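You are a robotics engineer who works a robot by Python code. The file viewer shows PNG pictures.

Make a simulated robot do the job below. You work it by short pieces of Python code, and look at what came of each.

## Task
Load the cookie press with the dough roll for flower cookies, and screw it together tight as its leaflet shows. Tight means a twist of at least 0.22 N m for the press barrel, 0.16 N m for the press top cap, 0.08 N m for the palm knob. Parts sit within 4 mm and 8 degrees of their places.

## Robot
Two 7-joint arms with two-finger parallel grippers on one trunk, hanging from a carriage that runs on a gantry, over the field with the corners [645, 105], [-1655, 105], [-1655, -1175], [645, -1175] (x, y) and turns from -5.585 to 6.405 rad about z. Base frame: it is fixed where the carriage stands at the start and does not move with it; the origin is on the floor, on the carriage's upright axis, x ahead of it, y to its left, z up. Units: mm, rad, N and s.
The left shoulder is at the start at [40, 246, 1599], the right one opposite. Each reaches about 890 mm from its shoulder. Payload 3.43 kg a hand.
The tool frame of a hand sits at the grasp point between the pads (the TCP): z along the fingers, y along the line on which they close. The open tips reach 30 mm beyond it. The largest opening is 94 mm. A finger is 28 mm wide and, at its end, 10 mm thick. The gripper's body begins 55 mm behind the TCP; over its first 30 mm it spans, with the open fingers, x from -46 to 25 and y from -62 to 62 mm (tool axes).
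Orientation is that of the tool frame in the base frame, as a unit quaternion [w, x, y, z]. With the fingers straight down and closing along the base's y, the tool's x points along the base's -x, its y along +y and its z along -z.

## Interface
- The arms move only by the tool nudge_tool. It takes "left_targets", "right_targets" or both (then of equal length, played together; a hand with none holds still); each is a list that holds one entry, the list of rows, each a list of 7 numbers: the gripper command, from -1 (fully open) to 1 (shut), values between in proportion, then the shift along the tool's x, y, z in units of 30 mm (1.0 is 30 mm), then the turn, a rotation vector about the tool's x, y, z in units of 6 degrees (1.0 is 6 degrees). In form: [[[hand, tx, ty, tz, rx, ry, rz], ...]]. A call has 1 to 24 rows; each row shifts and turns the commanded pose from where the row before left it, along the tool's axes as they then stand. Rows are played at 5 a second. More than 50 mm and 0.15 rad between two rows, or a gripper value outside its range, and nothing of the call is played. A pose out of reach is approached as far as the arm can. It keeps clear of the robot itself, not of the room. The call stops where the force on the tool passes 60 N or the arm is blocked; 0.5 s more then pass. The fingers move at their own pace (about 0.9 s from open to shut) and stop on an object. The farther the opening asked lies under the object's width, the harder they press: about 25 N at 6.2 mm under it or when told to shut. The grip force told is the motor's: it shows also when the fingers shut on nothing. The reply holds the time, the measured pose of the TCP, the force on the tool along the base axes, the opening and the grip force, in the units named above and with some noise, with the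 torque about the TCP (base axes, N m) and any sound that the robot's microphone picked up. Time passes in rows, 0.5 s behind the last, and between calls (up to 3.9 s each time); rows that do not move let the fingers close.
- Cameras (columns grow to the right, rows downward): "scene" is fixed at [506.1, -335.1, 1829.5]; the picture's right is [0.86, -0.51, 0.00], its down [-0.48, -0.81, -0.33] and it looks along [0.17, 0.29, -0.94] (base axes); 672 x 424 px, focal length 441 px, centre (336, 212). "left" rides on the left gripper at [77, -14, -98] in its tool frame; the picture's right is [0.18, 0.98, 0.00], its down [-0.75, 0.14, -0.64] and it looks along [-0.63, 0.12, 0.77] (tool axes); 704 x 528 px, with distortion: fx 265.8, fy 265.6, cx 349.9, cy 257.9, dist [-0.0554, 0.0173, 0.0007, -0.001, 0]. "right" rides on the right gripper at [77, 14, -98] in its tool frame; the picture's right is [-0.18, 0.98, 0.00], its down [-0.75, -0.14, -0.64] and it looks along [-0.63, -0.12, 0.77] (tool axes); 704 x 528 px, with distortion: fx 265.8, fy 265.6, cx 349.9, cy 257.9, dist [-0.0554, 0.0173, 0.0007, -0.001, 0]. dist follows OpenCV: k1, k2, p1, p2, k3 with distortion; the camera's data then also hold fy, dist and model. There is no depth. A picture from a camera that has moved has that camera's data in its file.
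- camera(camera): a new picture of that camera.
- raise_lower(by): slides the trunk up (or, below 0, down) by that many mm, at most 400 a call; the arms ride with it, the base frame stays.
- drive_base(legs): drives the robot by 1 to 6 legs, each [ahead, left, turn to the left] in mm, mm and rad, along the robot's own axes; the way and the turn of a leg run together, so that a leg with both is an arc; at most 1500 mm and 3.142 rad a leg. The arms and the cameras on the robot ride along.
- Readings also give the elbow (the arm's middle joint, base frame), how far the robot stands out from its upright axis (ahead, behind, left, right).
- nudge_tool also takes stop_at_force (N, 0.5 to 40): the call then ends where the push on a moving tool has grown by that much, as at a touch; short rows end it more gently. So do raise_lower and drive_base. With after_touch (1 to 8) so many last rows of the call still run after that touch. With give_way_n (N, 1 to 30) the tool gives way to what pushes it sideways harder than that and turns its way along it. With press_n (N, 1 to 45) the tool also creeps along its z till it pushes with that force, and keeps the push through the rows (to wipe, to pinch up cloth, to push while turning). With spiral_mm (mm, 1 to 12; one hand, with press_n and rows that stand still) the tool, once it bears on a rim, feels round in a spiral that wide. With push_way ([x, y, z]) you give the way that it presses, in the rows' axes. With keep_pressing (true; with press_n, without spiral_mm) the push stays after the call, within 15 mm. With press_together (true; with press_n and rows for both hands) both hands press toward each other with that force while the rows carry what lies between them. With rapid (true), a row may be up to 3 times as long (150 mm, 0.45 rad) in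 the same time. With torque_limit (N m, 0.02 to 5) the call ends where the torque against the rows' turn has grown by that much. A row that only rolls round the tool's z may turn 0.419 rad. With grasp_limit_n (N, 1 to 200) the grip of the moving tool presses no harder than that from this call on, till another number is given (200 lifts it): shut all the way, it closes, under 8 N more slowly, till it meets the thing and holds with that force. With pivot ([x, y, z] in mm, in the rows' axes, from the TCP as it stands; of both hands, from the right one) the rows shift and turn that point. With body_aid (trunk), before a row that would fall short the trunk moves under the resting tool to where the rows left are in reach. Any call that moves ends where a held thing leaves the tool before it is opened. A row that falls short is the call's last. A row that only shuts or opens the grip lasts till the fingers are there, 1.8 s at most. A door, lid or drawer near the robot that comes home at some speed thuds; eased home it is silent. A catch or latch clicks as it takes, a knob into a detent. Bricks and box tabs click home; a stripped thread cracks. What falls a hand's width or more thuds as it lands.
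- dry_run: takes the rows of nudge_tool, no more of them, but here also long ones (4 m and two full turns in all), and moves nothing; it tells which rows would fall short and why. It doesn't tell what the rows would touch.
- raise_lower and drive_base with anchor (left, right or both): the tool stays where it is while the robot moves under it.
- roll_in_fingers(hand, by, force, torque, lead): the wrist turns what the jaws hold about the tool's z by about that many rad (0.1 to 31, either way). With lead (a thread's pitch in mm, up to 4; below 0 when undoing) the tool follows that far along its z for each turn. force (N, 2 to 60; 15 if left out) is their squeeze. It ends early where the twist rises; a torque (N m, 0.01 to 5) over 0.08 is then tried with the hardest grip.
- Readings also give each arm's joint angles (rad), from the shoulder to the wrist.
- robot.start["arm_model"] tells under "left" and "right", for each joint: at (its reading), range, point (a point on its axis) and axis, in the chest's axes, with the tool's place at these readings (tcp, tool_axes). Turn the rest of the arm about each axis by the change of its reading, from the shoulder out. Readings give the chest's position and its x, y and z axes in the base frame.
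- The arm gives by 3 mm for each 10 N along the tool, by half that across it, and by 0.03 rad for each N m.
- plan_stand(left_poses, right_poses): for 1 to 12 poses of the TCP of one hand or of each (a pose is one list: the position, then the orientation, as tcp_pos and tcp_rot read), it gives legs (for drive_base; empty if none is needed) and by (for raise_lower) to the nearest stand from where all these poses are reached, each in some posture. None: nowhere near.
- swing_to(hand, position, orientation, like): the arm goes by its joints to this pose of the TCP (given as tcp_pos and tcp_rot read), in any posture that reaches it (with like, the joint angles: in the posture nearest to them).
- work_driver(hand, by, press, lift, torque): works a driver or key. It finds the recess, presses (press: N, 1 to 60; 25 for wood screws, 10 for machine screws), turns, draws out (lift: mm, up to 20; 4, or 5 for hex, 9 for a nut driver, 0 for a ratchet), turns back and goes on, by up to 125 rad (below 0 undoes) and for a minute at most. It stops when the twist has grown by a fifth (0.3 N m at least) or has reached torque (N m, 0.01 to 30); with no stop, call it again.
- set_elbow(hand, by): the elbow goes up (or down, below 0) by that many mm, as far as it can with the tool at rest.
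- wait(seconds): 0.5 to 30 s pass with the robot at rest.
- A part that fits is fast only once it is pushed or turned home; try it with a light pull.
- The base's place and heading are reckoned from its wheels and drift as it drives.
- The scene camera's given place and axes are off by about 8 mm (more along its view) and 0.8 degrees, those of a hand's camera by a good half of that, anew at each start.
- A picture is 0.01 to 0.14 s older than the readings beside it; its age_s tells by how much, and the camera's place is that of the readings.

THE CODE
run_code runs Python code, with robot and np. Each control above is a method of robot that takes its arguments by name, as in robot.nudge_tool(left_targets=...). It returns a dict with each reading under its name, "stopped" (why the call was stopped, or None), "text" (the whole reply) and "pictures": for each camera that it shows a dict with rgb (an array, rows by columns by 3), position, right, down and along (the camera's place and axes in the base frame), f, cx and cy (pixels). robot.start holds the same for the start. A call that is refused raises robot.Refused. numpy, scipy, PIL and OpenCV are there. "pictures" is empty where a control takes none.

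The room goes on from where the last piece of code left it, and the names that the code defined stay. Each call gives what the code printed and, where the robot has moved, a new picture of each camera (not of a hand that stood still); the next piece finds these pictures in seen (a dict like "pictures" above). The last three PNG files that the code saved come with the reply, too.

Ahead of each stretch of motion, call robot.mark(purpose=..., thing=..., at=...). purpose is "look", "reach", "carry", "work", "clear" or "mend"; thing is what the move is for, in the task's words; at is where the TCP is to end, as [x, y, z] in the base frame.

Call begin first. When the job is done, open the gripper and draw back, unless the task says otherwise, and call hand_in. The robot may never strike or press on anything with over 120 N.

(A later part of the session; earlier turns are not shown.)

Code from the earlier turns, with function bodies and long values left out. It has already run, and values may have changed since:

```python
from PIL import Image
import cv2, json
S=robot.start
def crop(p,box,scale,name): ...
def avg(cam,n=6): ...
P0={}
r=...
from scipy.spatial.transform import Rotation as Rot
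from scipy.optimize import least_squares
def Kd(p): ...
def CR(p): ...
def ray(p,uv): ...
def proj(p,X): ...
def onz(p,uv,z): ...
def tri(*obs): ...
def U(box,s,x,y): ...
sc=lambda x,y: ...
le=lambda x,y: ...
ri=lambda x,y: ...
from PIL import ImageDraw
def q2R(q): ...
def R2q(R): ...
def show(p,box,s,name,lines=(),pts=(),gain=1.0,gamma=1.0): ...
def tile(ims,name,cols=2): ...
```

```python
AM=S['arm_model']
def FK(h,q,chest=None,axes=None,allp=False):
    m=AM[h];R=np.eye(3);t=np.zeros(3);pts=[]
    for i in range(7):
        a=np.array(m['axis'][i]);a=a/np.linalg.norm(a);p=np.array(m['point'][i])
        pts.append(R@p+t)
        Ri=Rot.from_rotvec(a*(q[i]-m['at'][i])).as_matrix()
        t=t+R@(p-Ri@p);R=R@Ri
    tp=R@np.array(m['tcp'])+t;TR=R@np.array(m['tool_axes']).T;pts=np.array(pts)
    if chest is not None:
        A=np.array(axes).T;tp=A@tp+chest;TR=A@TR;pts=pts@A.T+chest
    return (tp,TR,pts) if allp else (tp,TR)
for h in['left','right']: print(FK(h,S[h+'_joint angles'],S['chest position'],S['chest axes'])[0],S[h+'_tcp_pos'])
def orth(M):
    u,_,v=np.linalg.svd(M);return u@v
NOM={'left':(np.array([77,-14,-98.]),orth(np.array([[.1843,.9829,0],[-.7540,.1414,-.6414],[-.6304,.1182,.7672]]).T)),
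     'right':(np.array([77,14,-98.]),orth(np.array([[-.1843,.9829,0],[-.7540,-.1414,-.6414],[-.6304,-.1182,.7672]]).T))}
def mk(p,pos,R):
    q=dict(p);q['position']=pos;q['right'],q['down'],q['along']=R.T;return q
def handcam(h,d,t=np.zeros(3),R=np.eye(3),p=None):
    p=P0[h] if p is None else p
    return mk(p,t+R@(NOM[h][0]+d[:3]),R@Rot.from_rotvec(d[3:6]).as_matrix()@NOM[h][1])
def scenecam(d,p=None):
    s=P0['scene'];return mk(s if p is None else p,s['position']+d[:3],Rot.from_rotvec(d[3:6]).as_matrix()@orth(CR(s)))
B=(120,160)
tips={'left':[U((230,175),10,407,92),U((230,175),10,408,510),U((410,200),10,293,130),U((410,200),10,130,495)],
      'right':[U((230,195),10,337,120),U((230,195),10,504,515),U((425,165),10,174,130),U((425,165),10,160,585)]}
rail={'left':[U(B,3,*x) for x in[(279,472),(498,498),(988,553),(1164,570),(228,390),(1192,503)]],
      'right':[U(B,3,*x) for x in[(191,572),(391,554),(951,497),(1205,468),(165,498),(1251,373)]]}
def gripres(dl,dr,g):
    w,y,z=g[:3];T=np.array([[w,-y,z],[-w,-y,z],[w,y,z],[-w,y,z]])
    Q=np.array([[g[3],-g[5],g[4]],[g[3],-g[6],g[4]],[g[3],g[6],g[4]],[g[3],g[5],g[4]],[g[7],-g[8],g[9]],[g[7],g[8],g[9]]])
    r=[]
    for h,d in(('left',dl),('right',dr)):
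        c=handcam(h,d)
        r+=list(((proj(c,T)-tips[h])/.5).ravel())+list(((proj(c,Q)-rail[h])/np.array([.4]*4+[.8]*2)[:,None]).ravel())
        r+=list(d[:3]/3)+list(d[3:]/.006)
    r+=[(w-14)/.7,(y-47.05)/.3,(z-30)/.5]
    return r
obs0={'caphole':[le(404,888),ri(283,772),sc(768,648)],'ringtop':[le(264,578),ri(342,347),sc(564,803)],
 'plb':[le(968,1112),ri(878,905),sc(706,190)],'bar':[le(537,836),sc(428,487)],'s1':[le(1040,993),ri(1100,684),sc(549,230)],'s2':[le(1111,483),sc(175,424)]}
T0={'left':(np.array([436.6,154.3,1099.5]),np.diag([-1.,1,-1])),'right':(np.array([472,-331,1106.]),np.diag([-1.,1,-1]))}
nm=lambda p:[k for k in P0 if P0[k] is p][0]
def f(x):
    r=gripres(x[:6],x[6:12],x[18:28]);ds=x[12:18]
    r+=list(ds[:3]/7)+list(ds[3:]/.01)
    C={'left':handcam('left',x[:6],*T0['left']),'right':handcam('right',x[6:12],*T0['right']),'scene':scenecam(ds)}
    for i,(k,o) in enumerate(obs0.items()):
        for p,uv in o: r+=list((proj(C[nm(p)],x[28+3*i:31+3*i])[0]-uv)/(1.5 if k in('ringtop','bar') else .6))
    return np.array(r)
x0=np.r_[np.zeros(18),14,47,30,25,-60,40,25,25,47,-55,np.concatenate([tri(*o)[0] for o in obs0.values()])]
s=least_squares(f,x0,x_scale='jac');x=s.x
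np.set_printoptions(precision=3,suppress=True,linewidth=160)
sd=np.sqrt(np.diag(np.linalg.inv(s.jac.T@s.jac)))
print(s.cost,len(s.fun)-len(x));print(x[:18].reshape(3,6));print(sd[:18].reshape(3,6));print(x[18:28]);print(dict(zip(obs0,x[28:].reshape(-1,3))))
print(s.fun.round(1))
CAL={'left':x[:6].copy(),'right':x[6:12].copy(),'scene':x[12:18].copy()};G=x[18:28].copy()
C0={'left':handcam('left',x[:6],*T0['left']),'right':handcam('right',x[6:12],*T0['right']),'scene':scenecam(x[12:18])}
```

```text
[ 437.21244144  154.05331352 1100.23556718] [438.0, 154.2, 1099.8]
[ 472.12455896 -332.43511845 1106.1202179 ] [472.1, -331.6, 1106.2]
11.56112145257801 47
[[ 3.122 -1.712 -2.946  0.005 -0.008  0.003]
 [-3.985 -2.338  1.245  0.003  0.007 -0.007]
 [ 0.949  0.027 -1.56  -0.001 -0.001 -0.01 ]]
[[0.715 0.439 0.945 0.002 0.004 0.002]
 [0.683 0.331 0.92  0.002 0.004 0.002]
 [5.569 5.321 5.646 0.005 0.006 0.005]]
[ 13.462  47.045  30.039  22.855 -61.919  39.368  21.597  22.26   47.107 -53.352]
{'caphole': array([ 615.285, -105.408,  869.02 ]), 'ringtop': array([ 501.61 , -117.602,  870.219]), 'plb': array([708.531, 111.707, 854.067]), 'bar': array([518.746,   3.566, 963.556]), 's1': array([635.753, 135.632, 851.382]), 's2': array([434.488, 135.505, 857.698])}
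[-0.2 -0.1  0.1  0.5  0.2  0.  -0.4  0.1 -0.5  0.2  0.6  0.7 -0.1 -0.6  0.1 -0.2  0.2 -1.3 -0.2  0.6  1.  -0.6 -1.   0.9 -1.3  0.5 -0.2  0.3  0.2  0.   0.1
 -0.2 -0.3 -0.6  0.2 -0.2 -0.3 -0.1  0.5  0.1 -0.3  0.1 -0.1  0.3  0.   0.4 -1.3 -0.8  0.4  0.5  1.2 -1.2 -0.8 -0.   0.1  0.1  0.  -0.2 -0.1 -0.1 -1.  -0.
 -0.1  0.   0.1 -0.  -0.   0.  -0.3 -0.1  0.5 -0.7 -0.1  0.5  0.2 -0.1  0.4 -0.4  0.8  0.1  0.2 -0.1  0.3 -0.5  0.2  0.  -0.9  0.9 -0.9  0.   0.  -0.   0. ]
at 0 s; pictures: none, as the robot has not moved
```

```python
def circ(c,r,n=(0,0,1),a0=0,a1=360,N=73):
    n=np.array(n,float);n/=np.linalg.norm(n);e1=np.array([1.,0,0]) if abs(n[0])<.9 else np.array([0,1.,0])
    e1=e1-n*(e1@n);e1/=np.linalg.norm(e1);e2=np.cross(n,e1)
    a=np.radians(np.linspace(a0,a1,N))[:,None]
    return np.array(c)+r*(np.cos(a)*e1+np.sin(a)*e2)
def cdist(p,uvs,c,r,n=(0,0,1)):
    # signed pixel distance of points to the projected circle
    Q=proj(p,circ(c,r,n,N=721)); uvs=np.atleast_2d(uvs)
    i=np.argmin(((Q[None,:-1]-uvs[:,None])**2).sum(2),1)
    t=Q[i+1]-Q[(i-1)%720];t/=np.linalg.norm(t,axis=1)[:,None];d=uvs-Q[i]
    return d[:,0]*t[:,1]-d[:,1]*t[:,0]
def fitc(obs,x0,fix={},n=(0,0,1)):
    def f(x):
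        r=np.concatenate([cdist(p,np.array(u),x[:3],x[3],n) for p,u in obs])
        return np.r_[r,[(x[k]-v)*30 for k,v in fix.items()]]
    s=least_squares(f,x0,loss='soft_l1',f_scale=.5,diff_step=None);return s.x.round(1),round(float(np.std(s.fun)),2)
from scipy.ndimage import map_coordinates,gaussian_filter1d
def edges(p,X,w=2.5,thr=4,wt=None,sign=0):
    Q=proj(p,X);t=np.gradient(Q,axis=0);t/=np.linalg.norm(t,axis=1)[:,None];nn=np.c_[t[:,1],-t[:,0]]
    s=np.arange(-w-1,w+1.01,.1);out=[];im=np.asarray(p['rgb'],float)
    for q,n_ in zip(Q,nn):
        P=q+s[:,None]*n_
        if P.min()<1 or P[:,0].max()>im.shape[1]-2 or P[:,1].max()>im.shape[0]-2: continue
        v=np.stack([map_coordinates(im[...,k],[P[:,1],P[:,0]],order=1) for k in range(3)],1)
        g=gaussian_filter1d(v,5,axis=0,order=1)*10
        g=np.linalg.norm(g,axis=1) if wt is None else (np.abs(g@wt) if sign==0 else sign*(g@wt))
        k=10+np.argmax(g[10:-10])
        if g[k]>thr and 10<k<len(s)-11: out.append(P[k])
    return np.array(out)
L_=lambda l:(C0['left'],[U((60,0),4,*a) for a in l]);R_=lambda l:(C0['right'],[U((470,50),5,*a) for a in l]);S_=lambda l:(C0['scene'],[U((170,120),5,*a) for a in l])
print('ring top outer',fitc([L_([(138,528),(150,580),(200,645),(260,680),(310,689),(360,672),(160,482),(389,620),(205,470)]),R_([(493,290),(470,380),(400,465),(300,506),(470,225),(370,192),(193,390),(230,490)])],[501,-117,870,33]))
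print('ring top inner',fitc([L_([(153,530),(210,485),(300,670),(360,610),(200,625),(290,515)]),R_([(470,295),(380,217),(210,400),(295,486),(270,270),(420,420)])],[501,-117,870,29]))
print('ring hole',fitc([L_([(220,535),(240,585),(280,620),(330,636)]),R_([(394,300),(370,375),(320,425),(265,440),(375,255)])],[501,-117,860,22]))
print('ring base',fitc([L_([(250,441),(320,463),(390,525),(427,600)]),R_([(131,375),(165,280),(240,200),(340,168),(150,440)])],[501,-117,850,35]))
print('barrel top outer',fitc([L_([(424,805),(450,870),(510,915),(570,929),(490,742),(570,765),(630,825)]),S_([(360,487),(428,422),(497,487),(430,553)])],[518,3,963,28]))
print('barrel top inner',fitc([L_([(439,805),(465,868),(520,908),(570,920),(495,755),(560,775),(620,828)]),S_([(368,487),(427,430),(485,485),(428,541)])],[518,3,963,24]))
print('barrel base',fitc([L_([(630,600),(680,586),(740,610),(782,690)]),R_([(660,370),(700,280),(790,205),(890,177),(685,432)])],[518,3,850,28]))
print('cap top',fitc([L_([(329,850),(360,910),(440,946),(490,935)]),R_([(387,715),(340,805),(240,854),(300,648),(200,690)]),S_([(697,652),(770,583),(842,650),(770,722)])],[615,-105,862,32]))
print('plunger',fitc([L_([(916,1108),(965,1073),(1022,1112),(990,1148)]),R_([(788,940),(830,967),(970,872),(930,843),(850,872)]),S_([(657,192),(756,192),(706,236)])],[708,112,855,23]))
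print('dough top',fitc([L_([(84,40),(120,140),(200,210),(265,228),(312,165),(275,60),(222,0)]),S_([(172,815),(225,763),(279,812),(228,866)])],[379,-62,912,21]))
print('dough base',fitc([L_([(420,20),(465,75),(486,150),(470,210)]),S_([(262,890),(300,870),(312,840)])],[379,-62,850,22],{2:848}))
print('knob',onz(C0['scene'],U((170,120),5,1091,452),868),onz(C0['scene'],U((170,120),5,1130,452),868))
for uv in [(468,20),(464,100),(460,160)]: print(onz(C0['right'],uv,848))
for uv in [(438,228),(300,310),(150,402),(335,85)]: print(onz(C0['scene'],uv,848))
print('leaflet',tri((C0['scene'],U((185,140),11,85,365)),(C0['left'],(408,142))),onz(C0['scene'],U((130,0),6,1222,532),848))
```

```text
ring top outer (array([ 504.1, -118.3,  872. ,   33.1]), 1.04)
ring top inner (array([ 503.2, -118.9,  871.6,   28.6]), 0.52)
ring hole (array([ 503.8, -118.8,  853.7,   22.3]), 0.18)
ring base (array([ 503.4, -119.6,  848.4,   35.8]), 0.82)
barrel top outer (array([519.6,   3.3, 964.7,  27.4]), 0.36)
barrel top inner (array([519.1,   4.2, 965.6,  23.8]), 0.34)
barrel base (array([518.9,   5.1, 847.6,  28.4]), 0.45)
cap top (array([ 615.8, -105.3,  859. ,   33.2]), 0.42)
plunger (array([709.3, 111.9, 853.9,  24.3]), 0.2)
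dough top (array([382.1, -60.7, 916.1,  20.3]), 0.62)
dough base (array([381.1, -59.1, 848. ,  22. ]), 0.35)
knob [ 790.985 -102.925  868.   ] [ 806.398 -112.338  868.   ]
[ 398.296 -198.367  848.   ]
[ 472.035 -197.041  848.   ]
[ 544.629 -196.948  848.   ]
[ 872.036 -196.492  848.   ]
[ 504.151 -191.826  848.   ]
[ 150.347 -192.38   848.   ]
[872.374 264.569 848.   ]
leaflet (array([444.3, 227.3, 852.7]), [0.2, 0.2]) [863.163 258.699 848.   ]
at 0 s; pictures: none, as the robot has not moved
```

```python
show(P0['left'],(305,105,385,275),8,'a.png')
for uv in [(1163,497),(1135,708),(1120,745),(1102,898),(1092,935),(1074,1052)]: print(onz(C0['left'],U((60,0),4,*uv),880))
for uv in [(1128,470),(1210,485),(1163,478),(1100,1042)]: print('racktop',onz(C0['left'],U((60,0),4,*uv),868))
S2=lambda x,y:(C0['scene'],U((185,140),11,x,y));L2=lambda x,y:(C0['left'],U((60,0),4,x,y))
print('corner front',tri(L2(1128,470),S2(172,693)),'back',tri(L2(1210,485),S2(118,600)))
def ony(p,uv,y):
    o,v=ray(p,uv);return o+v*(y-o[1])/v[1]
for nme,l in {'d1':[(165,580),(200,520),(270,470),(340,455),(395,475),(405,505),(190,615)],'d2':[(463,420),(500,360),(570,310),(630,295),(685,310),(697,340),(490,460)],'d3':[(768,262),(800,205),(870,155),(930,138),(980,155),(990,185),(790,303)]}.items():
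    print(nme,fitc([(C0['scene'],[U((185,140),11,*a) for a in l])],[ony(*S2(*l[2]),150)[0],150,880,27],{1:150},(0,1,0)))
o,v=ray(C0['scene'],U((170,120),5,695,78));t=(111.9-o[1])/v[1];print('rod tip',o+t*v)
show(P0['scene'],(140,0,340,170),7,'b.png')
show(P0['left'],(370,140,704,420),4,'c.png')
```

```text
[430.36  150.545 880.   ]
[493.113 153.15  880.   ]
[506.365 150.472 880.   ]
[565.42  153.341 880.   ]
[582.027 152.086 880.   ]
[639.995 152.977 880.   ]
racktop [427.828 139.846 868.   ]
racktop [427.432 163.707 868.   ]
racktop [428.09  150.065 868.   ]
racktop [643.143 163.363 868.   ]
corner front (array([428.3, 140. , 867.3]), [0.3, 0.3]) back (array([427.6, 163.9, 869.5]), [0.6, 0.6])
d1 (array([465.5, 150. , 886.8,  27.1]), 0.28)
d2 (array([534.9, 150. , 887.1,  27.5]), 0.22)
d3 (array([606.5, 150. , 886.2,  27.2]), 0.23)
rod tip [710.484 111.9   964.435]
at 0 s; pictures: a.png, b.png, c.png
```

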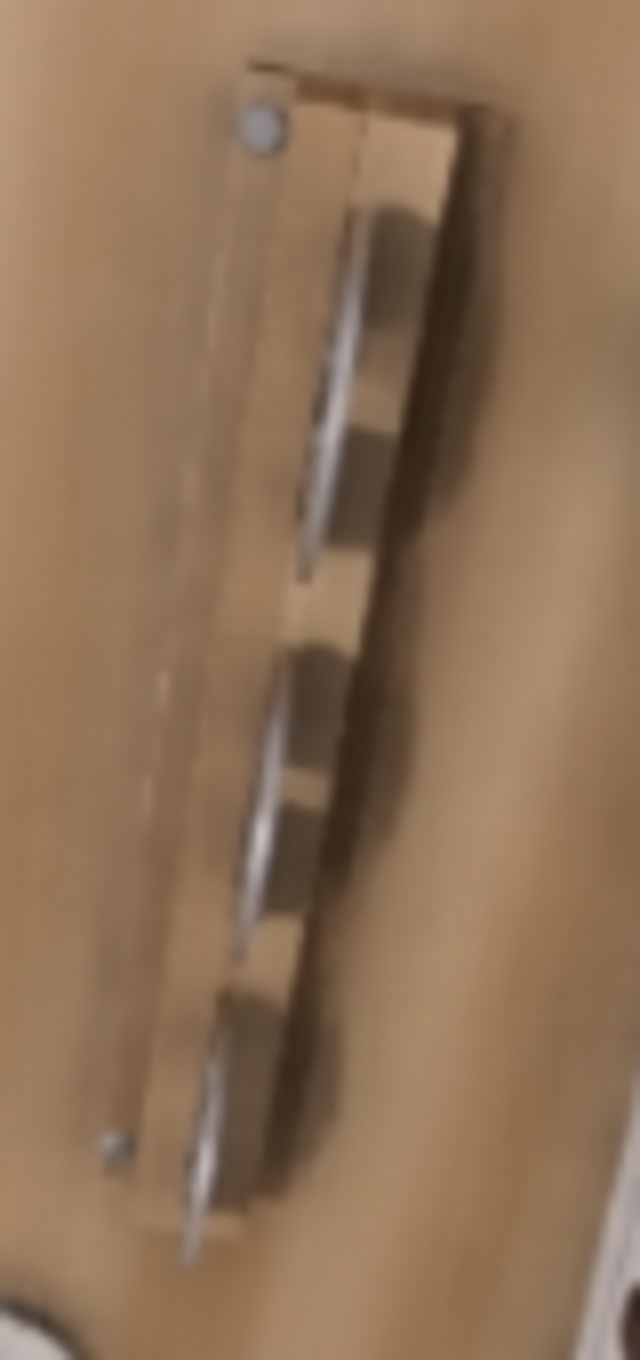

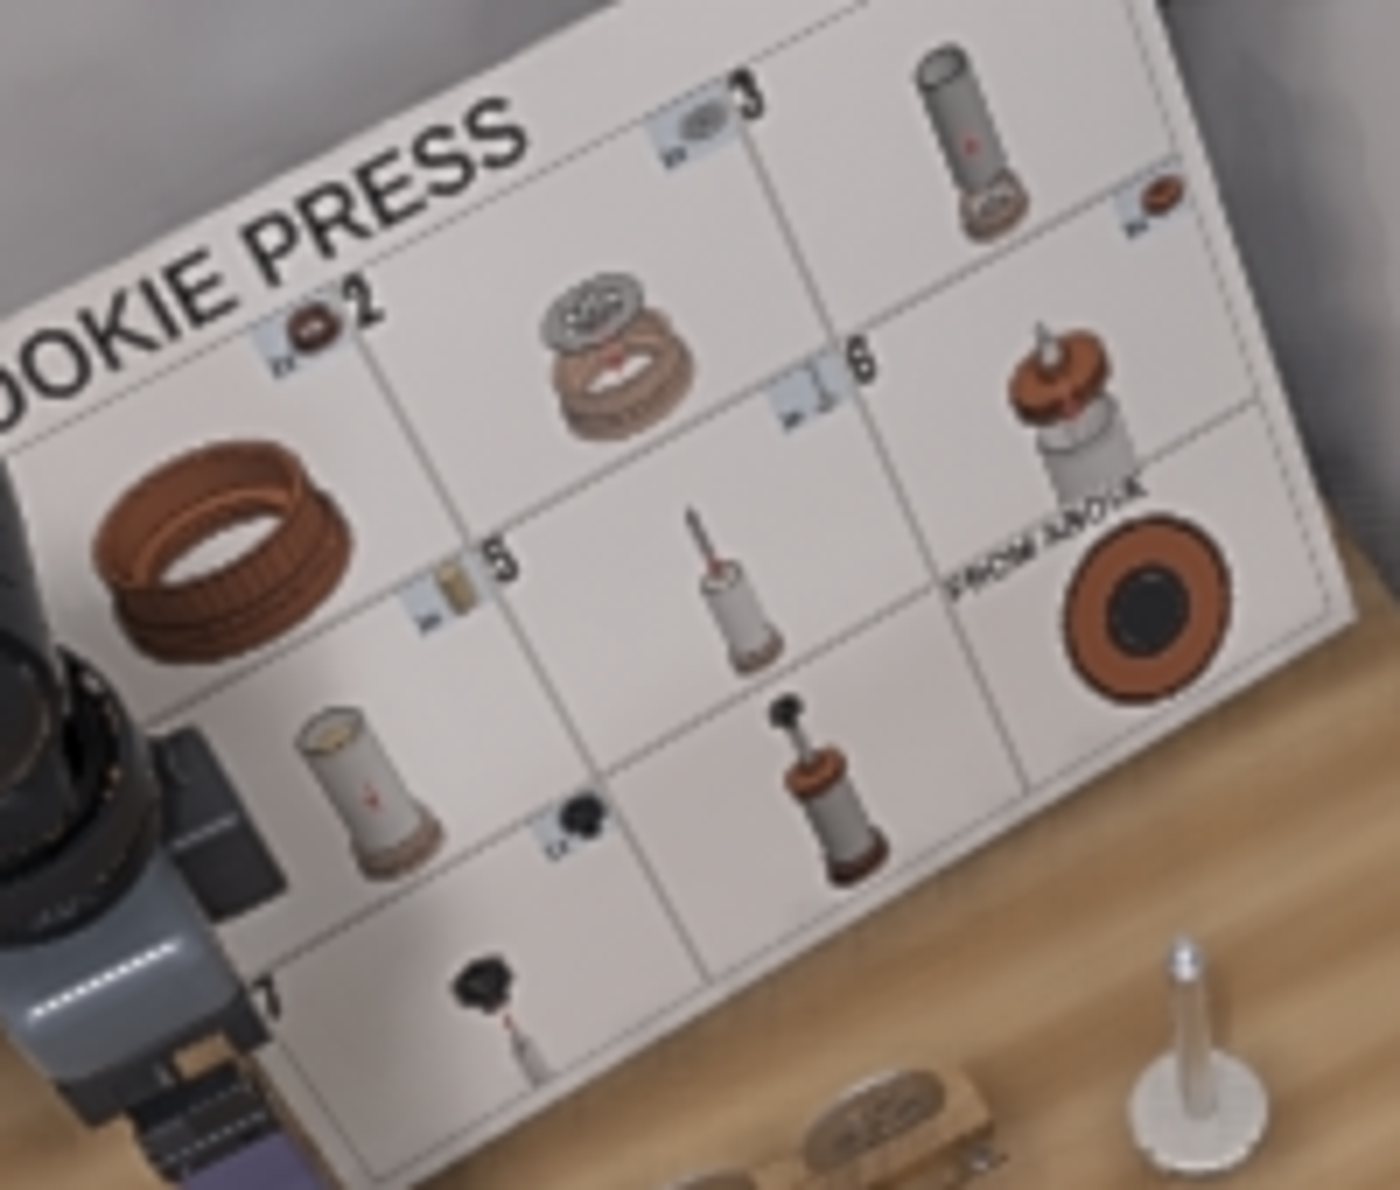

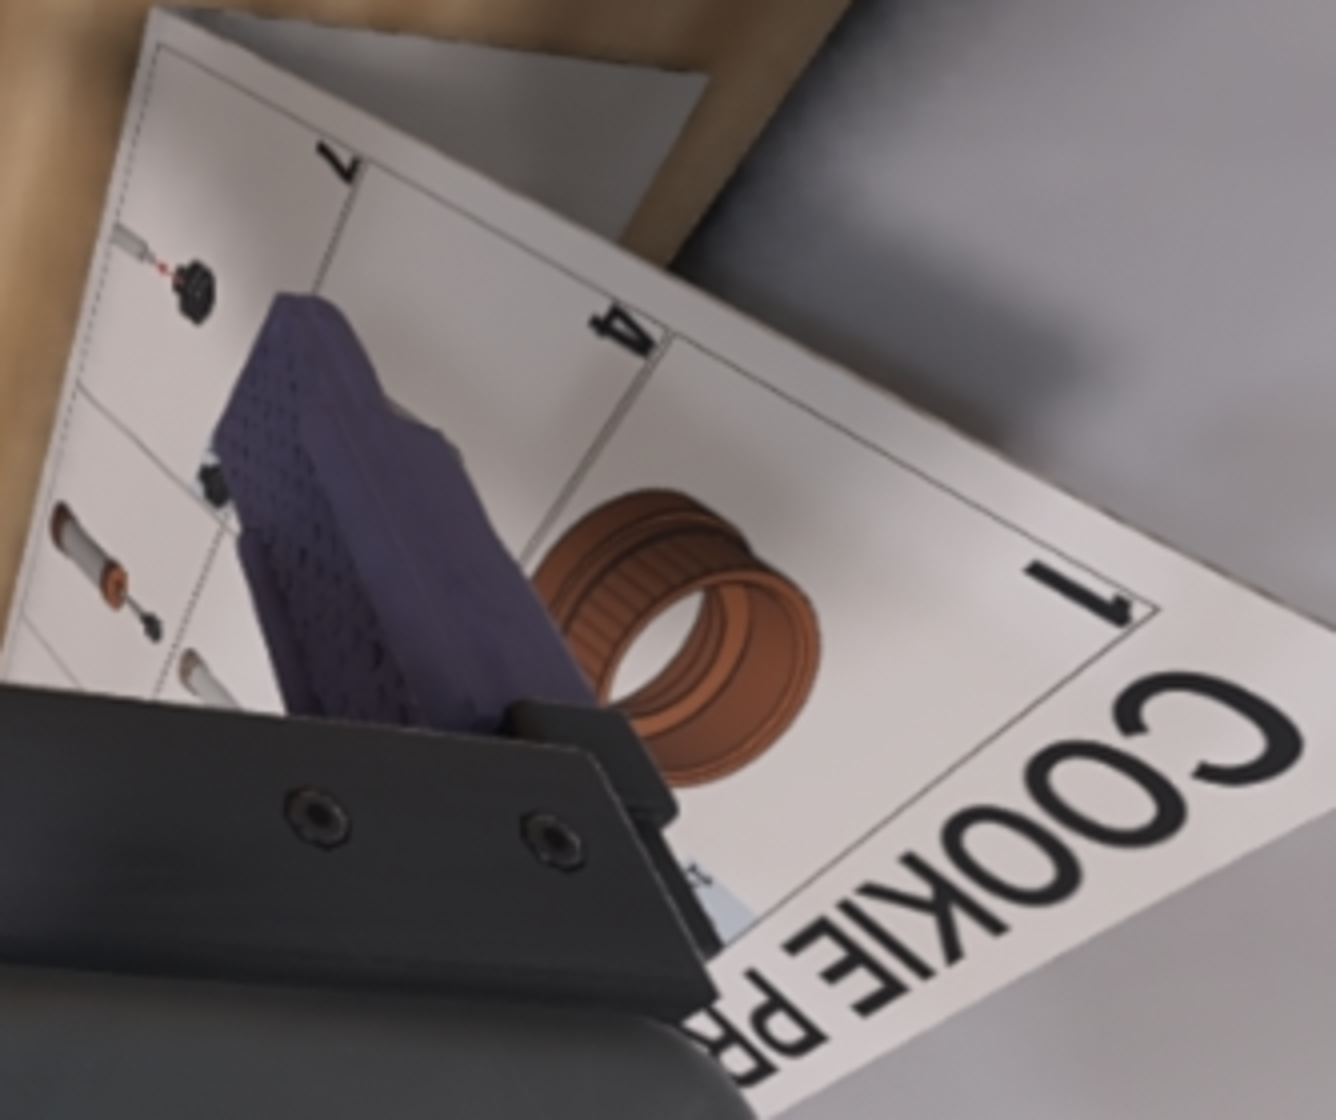

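```python
def Rtool(az,tilt,):
    # az: azimuth (deg) of tool x (camera side) when fingers are down; tilt>0: fingers swing toward the camera side (camera on top)
    a=np.radians(az);t=np.radians(tilt);e=np.array([np.cos(a),np.sin(a),0]);k=np.array([0,0,1.])
    z=-k*np.cos(t)+e*np.sin(t);x=e*np.cos(t)+k*np.sin(t);return np.array([x,np.cross(z,x),z]).T
_M={h:dict(ax=np.array([np.array(a)/np.linalg.norm(a) for a in AM[h]['axis']]),pt=np.array(AM[h]['point']),at=np.array(AM[h]['at']),rg=np.array(AM[h]['range']),tcp=np.array(AM[h]['tcp']),TR=np.array(AM[h]['tool_axes']).T) for h in AM}
for h in _M:
    _M[h]['K']=[np.array([[0,-a[2],a[1]],[a[2],0,-a[0]],[-a[1],a[0],0]]) for a in _M[h]['ax']];_M[h]['K2']=[K@K for K in _M[h]['K']]
I3=np.eye(3)
def FJ(h,q):
    m=_M[h];R=I3;t=np.zeros(3);P=np.zeros((7,3));A=np.zeros((7,3));d=q-m['at'];s=np.sin(d);c=1-np.cos(d)
    for i in range(7):
        p=m['pt'][i];P[i]=R@p+t;A[i]=R@m['ax'][i];R=R@(I3+s[i]*m['K'][i]+c[i]*m['K2'][i]);t=P[i]-R@p
    tp=R@m['tcp']+t
    return tp,R@m['TR'],np.r_[np.cross(A,tp-P).T/300,A.T],P
def IK(h,p,R,q0,it=40):
    m=_M[h];q=np.array(q0,float);lo,hi=m['rg'].T
    for k in range(it):
        tp,TR,J,_=FJ(h,q);e=np.r_[(p-tp)/300,cv2.Rodrigues(R@TR.T)[0].ravel()]
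        Ji=J.T@np.linalg.inv(J@J.T+(1e-3+.05*e@e)*np.eye(6))
        g=.15*(np.exp(-(q-lo)/.3)-np.exp(-(hi-q)/.3))*(k<it-4)
        dq=Ji@e+g-Ji@(J@g);dq*=min(1,.4/np.abs(dq).max());q=np.clip(q+dq,lo,hi)
    return q,np.linalg.norm(e),min((q-lo).min(),(hi-q).min())
def tochest(st,p,R):
    Z=Rot.from_euler('z',st[2],degrees=True).as_matrix();return Z.T@(np.array(p,float)-[st[0],st[1],st[3]]),Z.T@R
def best(h,st,p,R,seeds=(0,)):
    b=(None,9,-1)
    for s7 in seeds:
        q0=_M[h]['at'].copy();q0[6]=s7;q0[1]=.4
        q,e,m=IK(h,*tochest(st,p,R),q0)
        if e>3e-3:m=-e
        if b[0] is None or m>b[2]:b=(q,e,m)
    return b
import time;t=time.time()
def report(st,W,H):
    print('STAND',st,W);hd=st[2]
    for n,p,R in [('disc',(606,135,900),Rtool(-90,-40)),('barrel',(519,4,965),Rtool(hd+180,0)),('screw',(503,-119,975),Rtool(hd+180,0)),('dough',(381,-60,930),Rtool(hd+180,0)),('plunger',(709,112,960),Rtool(hd+180,0)),('plhigh',(503,-119,1110),Rtool(hd+180,0)),('knob',(791,-103,880),Rtool(hd+180,0))]:
        q,e,m=best(W,st,p,R);print(' ',n,q.round(2),round(m,2))
    print('  place',[(az,round(best(W,st,(503,-119,900),Rtool(az,50),(-2,0,2))[2],2)) for az in range(0,360,30)])
    print('  holdtop',[(az,round(best(H,st,(503,-135,870),Rtool(az,78),(-2.5,2.5))[2],2),round(best(H,st,(503,-135,1005),Rtool(az,90),(-2.5,2.5))[2],2)) for az in range(30,151,30)])
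    print('  holdbelow',[(az,round(best(H,st,(503,-135,881),Rtool(az+180,-45))[2],2),round(best(H,st,(503,-135,1005),Rtool(az+180,-90))[2],2)) for az in range(30,151,30)])
np.set_printoptions(legacy='1.25')
for st,W,H in [((220,-150,0,1480),'left','right'),((300,-350,45,1480),'left','right'),((560,-520,90,1480),'right','left'),((560,-520,90,1480),'left','right')]: report(st,W,H)
print(time.time()-t)
```

```text
STAND (220, -150, 0, 1480) left
  disc [ 0.31  0.49 -1.13  1.43  0.61 -1.77  1.91] 0.23
  barrel [-0.31  0.17 -0.41  2.02  0.25 -1.67  0.19] 0.34
  screw [-0.12  0.17 -0.79  1.92  0.21 -1.72  0.6 ] 0.28
  dough [-0.37  0.46 -0.88  2.07  0.21 -1.49  0.76] 0.44
  plunger [ 0.17  0.01  0.01  1.49  0.11 -1.65 -0.12] 0.35
  plhigh [ 0.    0.13 -0.81  2.21  0.17 -2.01  0.67] -0.13
  knob [ 0.73 -0.23 -0.3   0.35 -0.09 -1.11  0.45] 0.17
  place [(0, 0.22), (30, 0.2), (60, 0.04), (90, -0.07), (120, -0.12), (150, -0.12), (180, -0.09), (210, 0.0), (240, -0.08), (270, 0.28), (300, 0.36), (330, 0.4)]
  holdtop [(30, 0.35, 0.27), (60, 0.4, 0.23), (90, 0.38, 0.26), (120, 0.08, -0.87), (150, -0.06, -0.61)]
  holdbelow [(30, 0.6, 0.56), (60, 0.59, 0.67), (90, 0.44, 0.53), (120, -0.55, -1.04), (150, -0.16, -0.61)]
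STAND (300, -350, 45, 1480) left
  disc [ 0.53  0.08 -1.15  0.92  0.52 -1.24  1.35] 0.48
  barrel [ 0.02  0.02 -0.46  1.69  0.22 -1.7   0.24] 0.31
  screw [-0.07  0.11 -0.77  1.85  0.21 -1.73  0.57] 0.28
  dough [-0.4   0.19 -0.44  1.99  0.21 -1.55  0.26] 0.46
  plunger [ 0.82 -0.24 -0.26  0.45 -0.11 -1.29  0.45] 0.16
  plhigh [ 0.05  0.08 -0.79  2.13  0.18 -2.01  0.64] -0.13
  knob [ 0.68 -0.4  -0.52  0.36 -0.   -1.12  0.73] -0.55
  place [(0, 0.43), (30, 0.45), (60, 0.35), (90, 0.15), (120, 0.01), (150, -0.05), (180, -0.06), (210, -0.06), (240, -0.01), (270, 0.02), (300, 0.28), (330, 0.35)]
  holdtop [(30, -0.14, 0.1), (60, 0.35, 0.25), (90, 0.37, 0.24), (120, 0.37, 0.25), (150, 0.4, 0.31)]
  holdbelow [(30, 0.29, 0.1), (60, 0.54, 0.47), (90, 0.61, 0.61), (120, 0.56, 0.64), (150, 0.12, -1.53)]
STAND (560, -520, 90, 1480) right
  disc [ 0.61 -0.09 -0.8   0.59  0.15 -0.6   0.72] 0.31
  barrel [ 0.49 -0.26 -0.46  0.96 -0.07 -1.51  0.6 ] 0.14
  screw [ 0.18 -0.15 -0.71  1.44  0.1  -1.68  0.62] 0.25
  dough [ 0.64 -0.4  -0.66  0.47 -0.22 -1.25  1.01] -0.28
  plunger [ 0.74 -0.09 -0.13  0.63 -0.1  -1.37  0.26] 0.31
  plhigh [ 0.29 -0.15 -0.77  1.71  0.23 -2.01  0.57] -0.04
  knob [-0.03  0.01 -0.03  1.49 -0.06 -1.46  0.09] 0.41
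  place [(0, -0.4), (30, 0.01), (60, 0.29), (90, 0.47), (120, 0.61), (150, 0.51), (180, 0.42), (210, -0.18), (240, -0.02), (270, -0.15), (300, -0.24), (330, -0.24)]
  holdtop [(30, 0.44, 0.35), (60, 0.47, 0.32), (90, 0.35, 0.18), (120, 0.15, -0.22), (150, -0.04, -0.42)]
  holdbelow [(30, 0.62, 0.77), (60, 0.68, 0.71), (90, 0.65, 0.49), (120, 0.36, 0.01), (150, 0.28, -0.42)]
STAND (560, -520, 90, 1480) left
  disc [ 0.76 -0.21 -1.24  0.43  0.   -0.65  1.24] -0.06
  barrel [ 0.38 -0.16 -0.38  1.17  0.09 -1.58  0.32] 0.24
  screw [ 0.06  0.01 -0.55  1.67  0.23 -1.72  0.32] 0.29
  dough [ 0.1  -0.02 -0.18  1.49  0.11 -1.59  0.07] 0.39
  plunger [ 0.81 -0.4  -0.38  0.43  0.01 -1.27  0.59] -0.45
  plhigh [ 0.17  0.01 -0.58  1.95  0.21 -2.01  0.38] -0.1
  knob [ 0.62 -0.4  -0.74  0.26 -0.08 -1.09  1.  ] -0.65
  place [(0, 0.35), (30, 0.46), (60, 0.6), (90, 0.52), (120, 0.42), (150, 0.21), (180, 0.12), (210, -0.01), (240, -0.06), (270, -0.02), (300, 0.11), (330, 0.02)]
  holdtop [(30, -0.65, -0.4), (60, -0.33, -0.44), (90, -0.01, 0.16), (120, 0.44, 0.28), (150, 0.46, 0.34)]
  holdbelow [(30, 0.05, -0.4), (60, 0.22, -0.57), (90, 0.37, 0.19), (120, 0.51, 0.46), (150, 0.49, 0.56)]
1.5108962059020996
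at 0 s; pictures: none, as the robot has not moved
```

```python
def score(st,v=False):
    hd=st[2];D=Rtool(hd+180,0);ms=[]
    for n,h,p,R,s7 in [('disc','left',(606,135,900),Rtool(-90,-40),1.3),('dischigh','left',(606,135,950),Rtool(-90,-40),1.3),('place','left',(485,-119,900),Rtool(0,50),2.5),('dough','left',(381,-60,1060),D,0),('plunger','left',(709,112,945),D,0),('plhigh','left',(503,-119,1085),D,0),('knob','left',(791,-103,885),D,0),
        ('hold','right',(503,-135,870),Rtool(90,78),-2.5),('hold2','right',(503,-135,1005),Rtool(90,90),-2.5)]:
        q,e,m=best(h,st,p,R,(s7,) if h=='left' else (s7,-s7));ms.append(m)
        if v:print(n,q.round(2),round(m,2))
        elif m<0.0: return m
    return min(ms)
rng=np.random.default_rng(0);res=[]
t=time.time()
while time.time()-t<25:
    st=(rng.uniform(100,450),rng.uniform(-500,-100),rng.uniform(-15,50),rng.uniform(1430,1599))
    res.append((score(st),)+st)
res.sort(reverse=True);print(len(res));print(np.array(res[:15]).round(2));score(res[0][1:],True)
```

```text
939
[[   0.19  347.04 -221.96   13.48 1571.06]
 [   0.18  369.93 -178.24   13.52 1553.9 ]
 [   0.16  372.66 -358.38   24.15 1564.18]
 [   0.15  402.33 -219.37    4.11 1559.73]
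 [   0.15  410.16 -147.05   20.72 1549.33]
 [   0.14  386.91 -401.37   24.16 1545.81]
 [   0.12  365.21 -301.03   19.41 1562.8 ]
 [   0.12  288.03 -168.58    0.99 1543.93]
 [   0.12  434.27 -178.22   14.09 1576.28]
 [   0.12  319.1  -279.34   10.28 1553.93]
 [   0.12  360.44 -174.78    3.58 1570.37]
 [   0.11  335.95 -404.65   24.75 1518.75]
 [   0.11  286.87 -261.53   -1.38 1553.73]
 [   0.11  391.45 -239.06    1.16 1587.89]
 [   0.11  368.5  -321.14   27.51 1544.46]]
disc [ 0.21  0.47 -1.24  1.27  0.46 -1.46  2.05] 0.55
dischigh [ 0.24  0.59 -1.27  1.5   0.4  -1.6   2.1 ] 0.41
place [-0.8  -0.19 -0.17  1.44 -0.02  0.19  2.78] 0.21
dough [-0.33  0.86 -1.22  2.32  0.32 -1.41  1.03] 0.19
plunger [ 0.03  0.01 -0.02  1.35 -0.06 -1.38  0.07] 0.41
plhigh [-0.27  0.42 -0.94  2.2   0.13 -1.7   0.87] 0.3
knob [ 0.45 -0.2  -0.52  0.55 -0.12 -1.03  0.65] 0.2
hold [ 0.02  0.07 -0.85  0.5  -0.71  0.77  2.57] 0.43
hold2 [-0.34  0.16 -0.41  1.21 -1.04  0.44  2.54] 0.43
at 0 s; pictures: none, as the robot has not moved
```

```python
print('wall',onz(C0['right'],(300,186),0),onz(C0['right'],(400,171),0),onz(C0['scene'],(420,330),0),onz(C0['scene'],(470,405),0))
print('back edge',onz(C0['left'],(600,115),848),'leaflet top',tri((C0['left'],U((370,140),4,1160,608)),(C0['scene'],(115,75))), tri((C0['left'],U((370,140),4,670,635)),(C0['scene'],U((140,0),7,220,550))))
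def score(st,v=False):
    hd=st[2];D=Rtool(hd+180,0);ms=[]
    for n,h,p,R,s7 in [('disc','right',(606,135,900),Rtool(-90,-45),-.5),('knob','left',(791,-103,885),D,0),('place','right',(503,-137,900),Rtool(90,45),2.5),('dough','left',(420,-80,1050),D,0),('plunger','left',(709,112,945),D,0),('plhigh','left',(503,-119,1085),D,0),
        ('hold','right',(503,-135,870),Rtool(90,78),2.5),('hold2','right',(503,-135,1005),Rtool(90,90),2.5)]:
        q,e,m=best(h,st,p,R,(s7,));ms.append(m)
        if v:print(n,q.round(2),round(m,2))
        elif m<0.0: return m
    return min(ms)
res=[];t=time.time()
while time.time()-t<25:
    st=(rng.uniform(180,450),rng.uniform(-450,-50),rng.uniform(-5,60),rng.uniform(1450,1599))
    res.append((score(st),)+st)
res.sort(reverse=True);print(len(res));print(np.array(res[:25]).round(2));score(res[0][1:],True)
```

```text
wall [ 889.987 -657.676    0.   ] [ 899.473 -178.277    0.   ] [ 873.686 -387.916    0.   ] [ 876.739 -714.279    0.   ]
back edge [367.2  450.07 848.  ] leaflet top (array([ 427.6,  342.7, 1103.3]), [9.1, 9.1]) (array([ 512.2,  349.8, 1033.4]), [0.5, 0.5])
2162
[[   0.23  444.36 -128.21   11.18 1569.2 ]
 [   0.2   435.8  -101.48    9.29 1586.7 ]
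 [   0.17  401.87 -204.95   24.87 1542.14]
 [   0.17  421.61 -126.4    15.04 1536.66]
 [   0.15  371.86 -188.36   17.66 1548.23]
 [   0.15  445.44 -172.67   23.08 1592.49]
 [   0.14  419.01 -173.74   26.33 1551.25]
 [   0.13  431.52 -231.2    36.61 1535.02]
 [   0.13  370.13 -181.89   13.65 1545.51]
 [   0.13  396.01 -220.42   29.46 1530.07]
 [   0.13  337.5  -190.33   12.78 1521.15]
 [   0.13  398.33 -249.75   32.25 1535.56]
 [   0.12  427.86 -220.09   24.23 1534.19]
 [   0.12  436.31 -174.11   33.02 1529.3 ]
 [   0.12  445.52  -90.89   21.19 1544.81]
 [   0.12  422.51 -176.23   26.88 1511.57]
 [   0.1   373.18 -135.49    9.31 1587.2 ]
 [   0.1   440.39 -181.12   37.72 1515.92]
 [   0.1   347.4  -217.71   21.73 1539.67]
 [   0.1   422.04 -159.53   19.47 1506.77]
 [   0.09  426.81  -79.66   18.78 1540.59]
 [   0.08  413.81 -173.24   17.   1497.66]
 [   0.08  440.   -258.01   41.1  1558.97]
 [   0.08  408.   -182.04   25.8  1500.45]
 [   0.08  423.45 -192.37   35.1  1536.68]]
disc [-0.06 -0.17 -0.89  0.94 -0.23 -0.33 -0.38] 0.23
knob [ 0.15 -0.13 -0.75  0.97 -0.02 -1.17  0.78] 0.27
place [-0.74  0.1  -0.23  1.51 -0.65 -0.32  2.35] 0.41
dough [ 0.16  0.56 -1.86  2.16 -0.07 -1.58  1.88] 0.36
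plunger [-0.31  0.06 -0.22  1.68  0.03 -1.37  0.2 ] 0.47
plhigh [-0.08  0.42 -1.43  2.16 -0.1  -1.73  1.54] 0.27
hold [-0.19  0.21 -0.77  0.62 -0.87  0.78  2.33] 0.59
hold2 [-0.53  0.36 -0.48  1.32 -1.02  0.6   2.45] 0.44
at 0 s; pictures: none, as the robot has not moved
```

```python
from scipy.spatial.transform import Slerp
def g_of(w): return float(np.clip(1-2*w/94.,-1,1))
def mkrows(p0,R0,poses):
    rows=[];p=np.array(p0,float);R=R0
    for pp,RR,w in poses:
        rows.append([g_of(w)]+list(map(float,R.T@(np.array(pp)-p)/30))+list(map(float,np.degrees(Rot.from_matrix(R.T@RR).as_rotvec())/6)));p=np.array(pp,float);R=RR
    return rows
def emu(h,st,way):
    ps=[]
    for p,R in way:
        a,b=tochest(st,p,R);ps.append((a+[0,0,1598.5],b,94))
    r=robot.dry_run(**{h+'_targets':[mkrows(*T0[h],ps)]});return r
for st in [(400,-190,22,1545),(347,-222,13,1560),(330,-250,30,1520)]:
    D=Rtool(st[2]+180,0)
    r=emu('right',st,[((620,60,1020),Rtool(-110,-25)),((606,135,950),Rtool(-90,-45)),((606,135,900),Rtool(-90,-45)),((606,100,980),Rtool(-90,-45)),((590,-50,1020),Rtool(-90,-45)@Rot.from_euler('z',90,degrees=True).as_matrix()),((503,-137,900),Rtool(90,45)),((503,-135,870),Rtool(90,78)),((503,-135,1005),Rtool(90,90))])
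    print(st,r['text'])
    r=emu('left',st,[(p,D) for p in [(519,4,965),(503,-119,975),(381,-60,925),(420,-80,1050),(503,-119,1060),(709,112,1020),(709,112,945),(503,-119,1085),(616,-105,880),(791,-103,885),(503,-119,1085)]])
    print(r['text'])
print(r.keys())
```

```text
(400, -190, 22, 1545) every row is in reach
left hand would fall short: row 10 (row 10: the arm would meet the robot's body; short by 10.0 mm and 0.0 rad; another posture of the arm reaches the last pose; with body_aid the robot looks for a place from which the rows are in reach)
(347, -222, 13, 1560) right hand would fall short: row 1, 2, 3, 4, 5 (row 1: the arm would meet the other arm; short by 82.0 mm and 0.157 rad; another posture of the arm reaches the last pose; with body_aid the robot looks for a place from which the rows are in reach)
every row is in reach
(330, -250, 30, 1520) right hand would fall short: row 2, 3, 4 (row 2: the arm would meet the other arm; short by 82.0 mm and 0.384 rad; another posture of the arm reaches the last pose; with body_aid the robot looks for a place from which the rows are in reach)
left hand would fall short: row 10 (row 10: the arm would meet the robot's body; short by 42.0 mm and 0.0 rad; another posture of the arm reaches the last pose; with body_aid the robot looks for a place from which the rows are in reach)
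dict_keys(['stopped', 'text', 'left hand would fall short', 'pictures'])
at 0 s; pictures: scene
```

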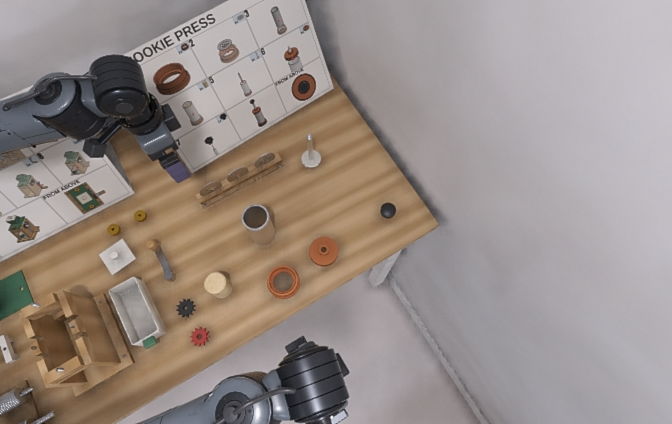

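```python
for st in [(290,-190,0,1535),(270,-200,0,1510),(300,-230,8,1530),(300,-200,4,1540)]:
    D=Rtool(st[2]+180,0)
    way=[((606,80,980),Rtool(-100,-35)),((606,135,900),Rtool(-90,-42)),((606,135,950),Rtool(-90,-42)),((606,50,1020),Rtool(-70,-20)),((580,-60,1020),Rtool(-40,0)),((530,-119,1000),Rtool(-15,25)),((485,-119,930),Rtool(0,48)),((485,-119,900),Rtool(0,48)),((485,-100,1020),Rtool(-20,20)),((519,4,1020),Rtool(-60,0)),((519,4,965),Rtool(-60,0)),((503,-119,975),Rtool(-30,0))]
    r=emu('left',st,way+[(p,D) for p in [(503,-119,975),(381,-60,925),(420,-80,1050),(503,-119,1060),(709,112,1020),(709,112,945),(503,-119,1085),(616,-105,880),(791,-103,885),(503,-119,1085)]])
    print(st,r['text'])
    r=emu('right',st,[((600,-350,1000),Rtool(135,40)),((503,-200,880),Rtool(90,78)),((503,-135,870),Rtool(90,78)),((503,-135,1005),Rtool(90,90))])
    print(r['text'])
```

```text
(290, -190, 0, 1535) left hand would fall short: row 8 (row 8: the arm would meet the robot's body; short by 4.0 mm and 0.0 rad; another posture of the arm reaches the last pose; with body_aid the robot looks for a place from which the rows are in reach)
right hand would fall short: row 1, 2, 3, 4 (row 1: the arm would meet the robot's body; short by 215.0 mm and 0.925 rad; another posture of the arm reaches the last pose; with body_aid the robot looks for a place from which the rows are in reach)
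(270, -200, 0, 1510) left hand would fall short: row 17 (row 17: the arm would meet the robot's body; short by 190.0 mm and 0.0 rad; another posture of the arm reaches the last pose; with body_aid the robot looks for a place from which the rows are in reach)
right hand would fall short: row 1, 2, 3, 4 (row 1: the arm would meet the robot's body; short by 207.0 mm and 0.925 rad; another posture of the arm reaches the last pose; with body_aid the robot looks for a place from which the rows are in reach)
(300, -230, 8, 1530) every row is in reach
right hand would fall short: row 1, 2, 3, 4 (row 1: the arm would meet the robot's body; short by 227.0 mm and 0.995 rad; another posture of the arm reaches the last pose; with body_aid the robot looks for a place from which the rows are in reach)
(300, -200, 4, 1540) every row is in reach
right hand would fall short: row 1, 2, 3, 4 (row 1: the arm would meet the robot's body; short by 217.0 mm and 0.96 rad; another posture of the arm reaches the last pose; with body_aid the robot looks for a place from which the rows are in reach)
at 0 s; pictures: scene
```

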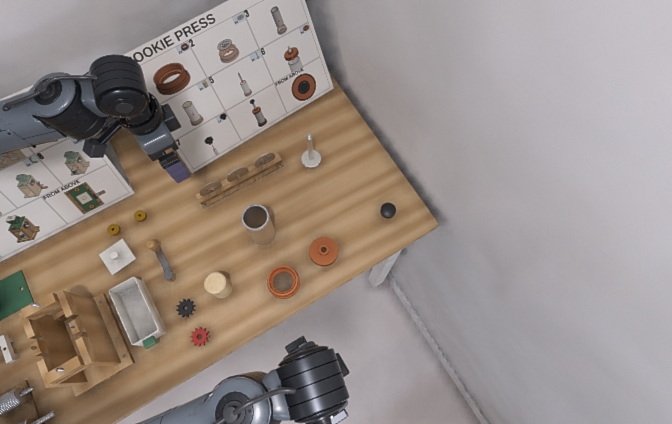

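```python
def fromchest(st,p,R):
    Z=Rot.from_euler('z',st[2],degrees=True).as_matrix();return Z@p+[st[0],st[1],st[3]],Z@R
for st in [(300,-215,7,1540),(310,-200,7,1550)]:
  for az in (90,75):
    q1,e,m=best('right',st,(503,-215,900),Rtool(az,80),(2.5,));q0=np.array(S['right_joint angles'])
    way=[fromchest(st,*FJ('right',q0+(q1-q0)*s)[:2]) for s in np.linspace(0,1,7)[1:]]
    print(q1,m,np.array([w[0] for w in way]).round())
    r=emu('right',st,way+[((503,-135,870),Rtool(az,78)),((503,-135,1005),Rtool(az,90))]);print(st,az,r['text'])
  D=Rtool(st[2]+180,0)
  way=[((606,80,980),Rtool(-100,-35)),((606,135,900),Rtool(-90,-42)),((606,135,950),Rtool(-90,-42)),((606,50,1020),Rtool(-70,-20)),((580,-60,1020),Rtool(-40,0)),((530,-119,1000),Rtool(-15,25)),((485,-119,930),Rtool(0,48)),((485,-119,900),Rtool(0,48)),((485,-100,1020),Rtool(-20,20)),((519,4,1020),Rtool(-60,0)),((519,4,965),Rtool(-60,0)),((503,-119,975),Rtool(-30,0))]
  r=emu('left',st,way+[(p,D) for p in [(503,-119,975),(381,-60,925),(420,-80,1050),(503,-119,1060),(709,112,1020),(709,112,945),(503,-119,1085),(616,-105,880),(791,-103,885),(503,-119,1085)]])
  print(st,r['text'])
```

```text
[ 0.072 -0.238  1.436  0.437 -1.466 -1.341  1.744] -0.13895780205510755 [[ 766. -512.  969.]
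 [ 702. -505.  898.]
 [ 632. -461.  846.]
 [ 567. -389.  824.]
 [ 522. -302.  837.]
 [ 504. -218.  884.]]
(300, -215, 7, 1540) 90 right hand would fall short: row 6, 7, 8 (row 6: the arm would meet the robot's body; short by 6.0 mm and 0.017 rad; another posture of the arm reaches the last pose; with body_aid the robot looks for a place from which the rows are in reach)
[-0.286  0.121 -0.168  0.961 -1.1    0.362  2.389] 0.3656400081379445 [[ 819. -459.  983.]
 [ 803. -408.  925.]
 [ 756. -342.  881.]
 [ 680. -279.  861.]
 [ 590. -233.  869.]
 [ 503. -215.  900.]]
(300, -215, 7, 1540) 75 every row is in reach
(300, -215, 7, 1540) every row is in reach
[ 0.042 -0.159  1.319  0.35  -1.466 -1.221  1.691] -0.08342294309288809 [[ 776. -498.  974.]
 [ 711. -493.  899.]
 [ 637. -452.  845.]
 [ 570. -382.  823.]
 [ 523. -297.  838.]
 [ 504. -217.  889.]]
(310, -200, 7, 1550) 90 right hand would fall short: row 7, 8 (row 7: the arm would meet the robot's body; short by 73.0 mm and 0.052 rad; another posture of the arm reaches the last pose; with body_aid the robot looks for a place from which the rows are in reach)
[-0.267  0.137 -0.169  0.881 -1.135  0.403  2.333] 0.33134358053795276 [[ 829. -445.  989.]
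 [ 812. -394.  928.]
 [ 761. -329.  881.]
 [ 681. -269.  860.]
 [ 589. -227.  868.]
 [ 503. -215.  900.]]
(310, -200, 7, 1550) 75 every row is in reach
(310, -200, 7, 1550) every row is in reach
at 0 s; pictures: scene
```

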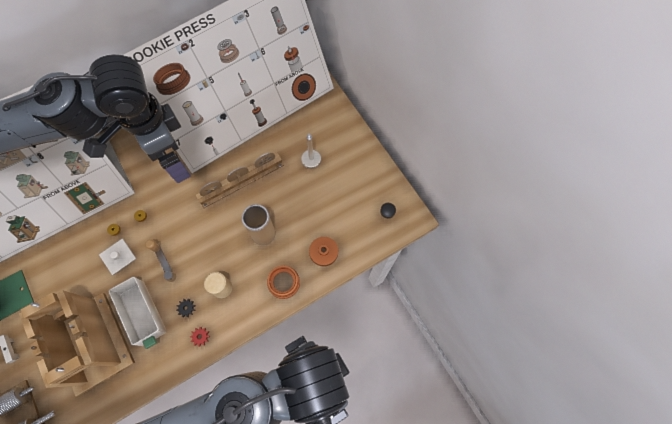

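```python
for uv in [(845,605),(775,640),(800,540),(755,445)]:
    print([ (T0['left'][1].T@(ony(C0['scene'],U((60,40),7,*uv),154.3-w)-T0['left'][0])).round() for w in (10,20)])
def spline(keys,dmax=30,amax=7.5,ease=True,N=None):
    # keys: [(p,R,w)...] incl. start; smooth path through them, sampled into rows
    from scipy.interpolate import PchipInterpolator
    from scipy.spatial.transform import RotationSpline
    P=np.array([k[0] for k in keys],float);Rs=Rot.from_matrix([k[1] for k in keys]);W=[k[2] for k in keys]
    d=np.maximum(np.maximum(np.linalg.norm(np.diff(P,axis=0),axis=1)/dmax,np.degrees((Rs[:-1].inv()*Rs[1:]).magnitude())/amax),.3)
    s=np.r_[0,np.cumsum(d)];Q=Rs.as_quat()
    for i in range(1,len(Q)):
        if Q[i]@Q[i-1]<0:Q[i]*=-1
    fp=PchipInterpolator(s,P);fq=PchipInterpolator(s,Q)
    u=np.linspace(0,s[-1],600);RR=Rot.from_quat(fq(u))
    c=np.r_[0,np.cumsum(np.maximum(np.linalg.norm(np.diff(fp(u),axis=0),axis=1)/dmax,np.degrees((RR[:-1].inv()*RR[1:]).magnitude())/amax)+1e-6)]
    if N is None:N=int(np.ceil(c[-1]+(1.4 if ease else 0)))
    v=np.ones(N)
    if ease and N>=3: v[0]=.55;v[-1]=.35;v[-2]=.7
    uu=np.interp(np.cumsum(v)/v.sum()*c[-1],c,u)
    return [(fp(x),Rot.from_quat(fq(x)).as_matrix(),float(np.interp(x,s,W))) for x in uu]
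def rpath(st,p0,R0,goal,Rg):
    q1,e,m=best('right',st,goal,Rg,(2.5,));q0=np.array(S['right_joint angles'])
    Rm=[fromchest(st,*FJ('right',q0+(q1-q0)*s)[:2])[1] for s in (1/3,2/3)];g=np.array(goal,float)
    return [(p0,R0,94),(p0+(g-p0)*[.13,.42,.45],Rm[0],94),(p0+(g-p0)*[.5,.78,.8],Rm[1],94),(g,Rg,94)],q1
for st in [(290,-210,5,1530),(295,-215,5,1535),(300,-205,5,1540)]:
  p0,R0=fromchest(st,T0['right'][0]-[0,0,1598.5],T0['right'][1])
  k,q1=rpath(st,p0,R0,(478,-215,895),Rtool(72,78));way=[(a,b) for a,b,_ in spline(k,N=12)]
  r=emu('right',st,way+[((498,-135,870),Rtool(72,78)),((498,-135,1005),Rtool(72,90))]);print(st,q1,r['text'],len(spline(k)))
  D=Rtool(st[2]+180,0)
  way=[((606,80,980),Rtool(-100,-35)),((606,135,900),Rtool(-90,-42)),((606,135,950),Rtool(-90,-42)),((606,50,1020),Rtool(-70,-20)),((580,-60,1020),Rtool(-40,0)),((530,-119,1000),Rtool(-15,25)),((485,-119,930),Rtool(0,48)),((485,-119,900),Rtool(0,48)),((485,-100,1020),Rtool(-20,20)),((519,4,1020),Rtool(-60,0)),((519,4,965),Rtool(-60,0)),((503,-119,975),Rtool(-30,0))]
  r=emu('left',st,way+[(p,D) for p in [(503,-119,975),(381,-60,925),(420,-80,1050),(503,-119,1060),(709,112,1020),(709,112,945),(503,-119,1085),(616,-105,880),(791,-103,885),(503,-119,1085)]])
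  print(st,r['text'])
```

```text
[array([-48., -10., -57.]), array([-48., -20., -71.])]
[array([-29., -10., -57.]), array([-30., -20., -71.])]
[array([-47., -10., -87.]), array([ -47.,  -20., -100.])]
[array([ -50.,  -10., -125.]), array([ -50.,  -20., -137.])]
(290, -210, 5, 1530) [-0.375  0.121 -0.168  1.087 -1.035  0.322  2.437] every row is in reach 23
(290, -210, 5, 1530) every row is in reach
(295, -215, 5, 1535) [-0.366  0.111 -0.178  1.054 -1.031  0.332  2.415] every row is in reach 23
(295, -215, 5, 1535) every row is in reach
(300, -205, 5, 1540) [-0.361  0.124 -0.173  1.021 -1.05   0.355  2.392] every row is in reach 23
(300, -205, 5, 1540) every row is in reach
at 0 s; pictures: scene
```

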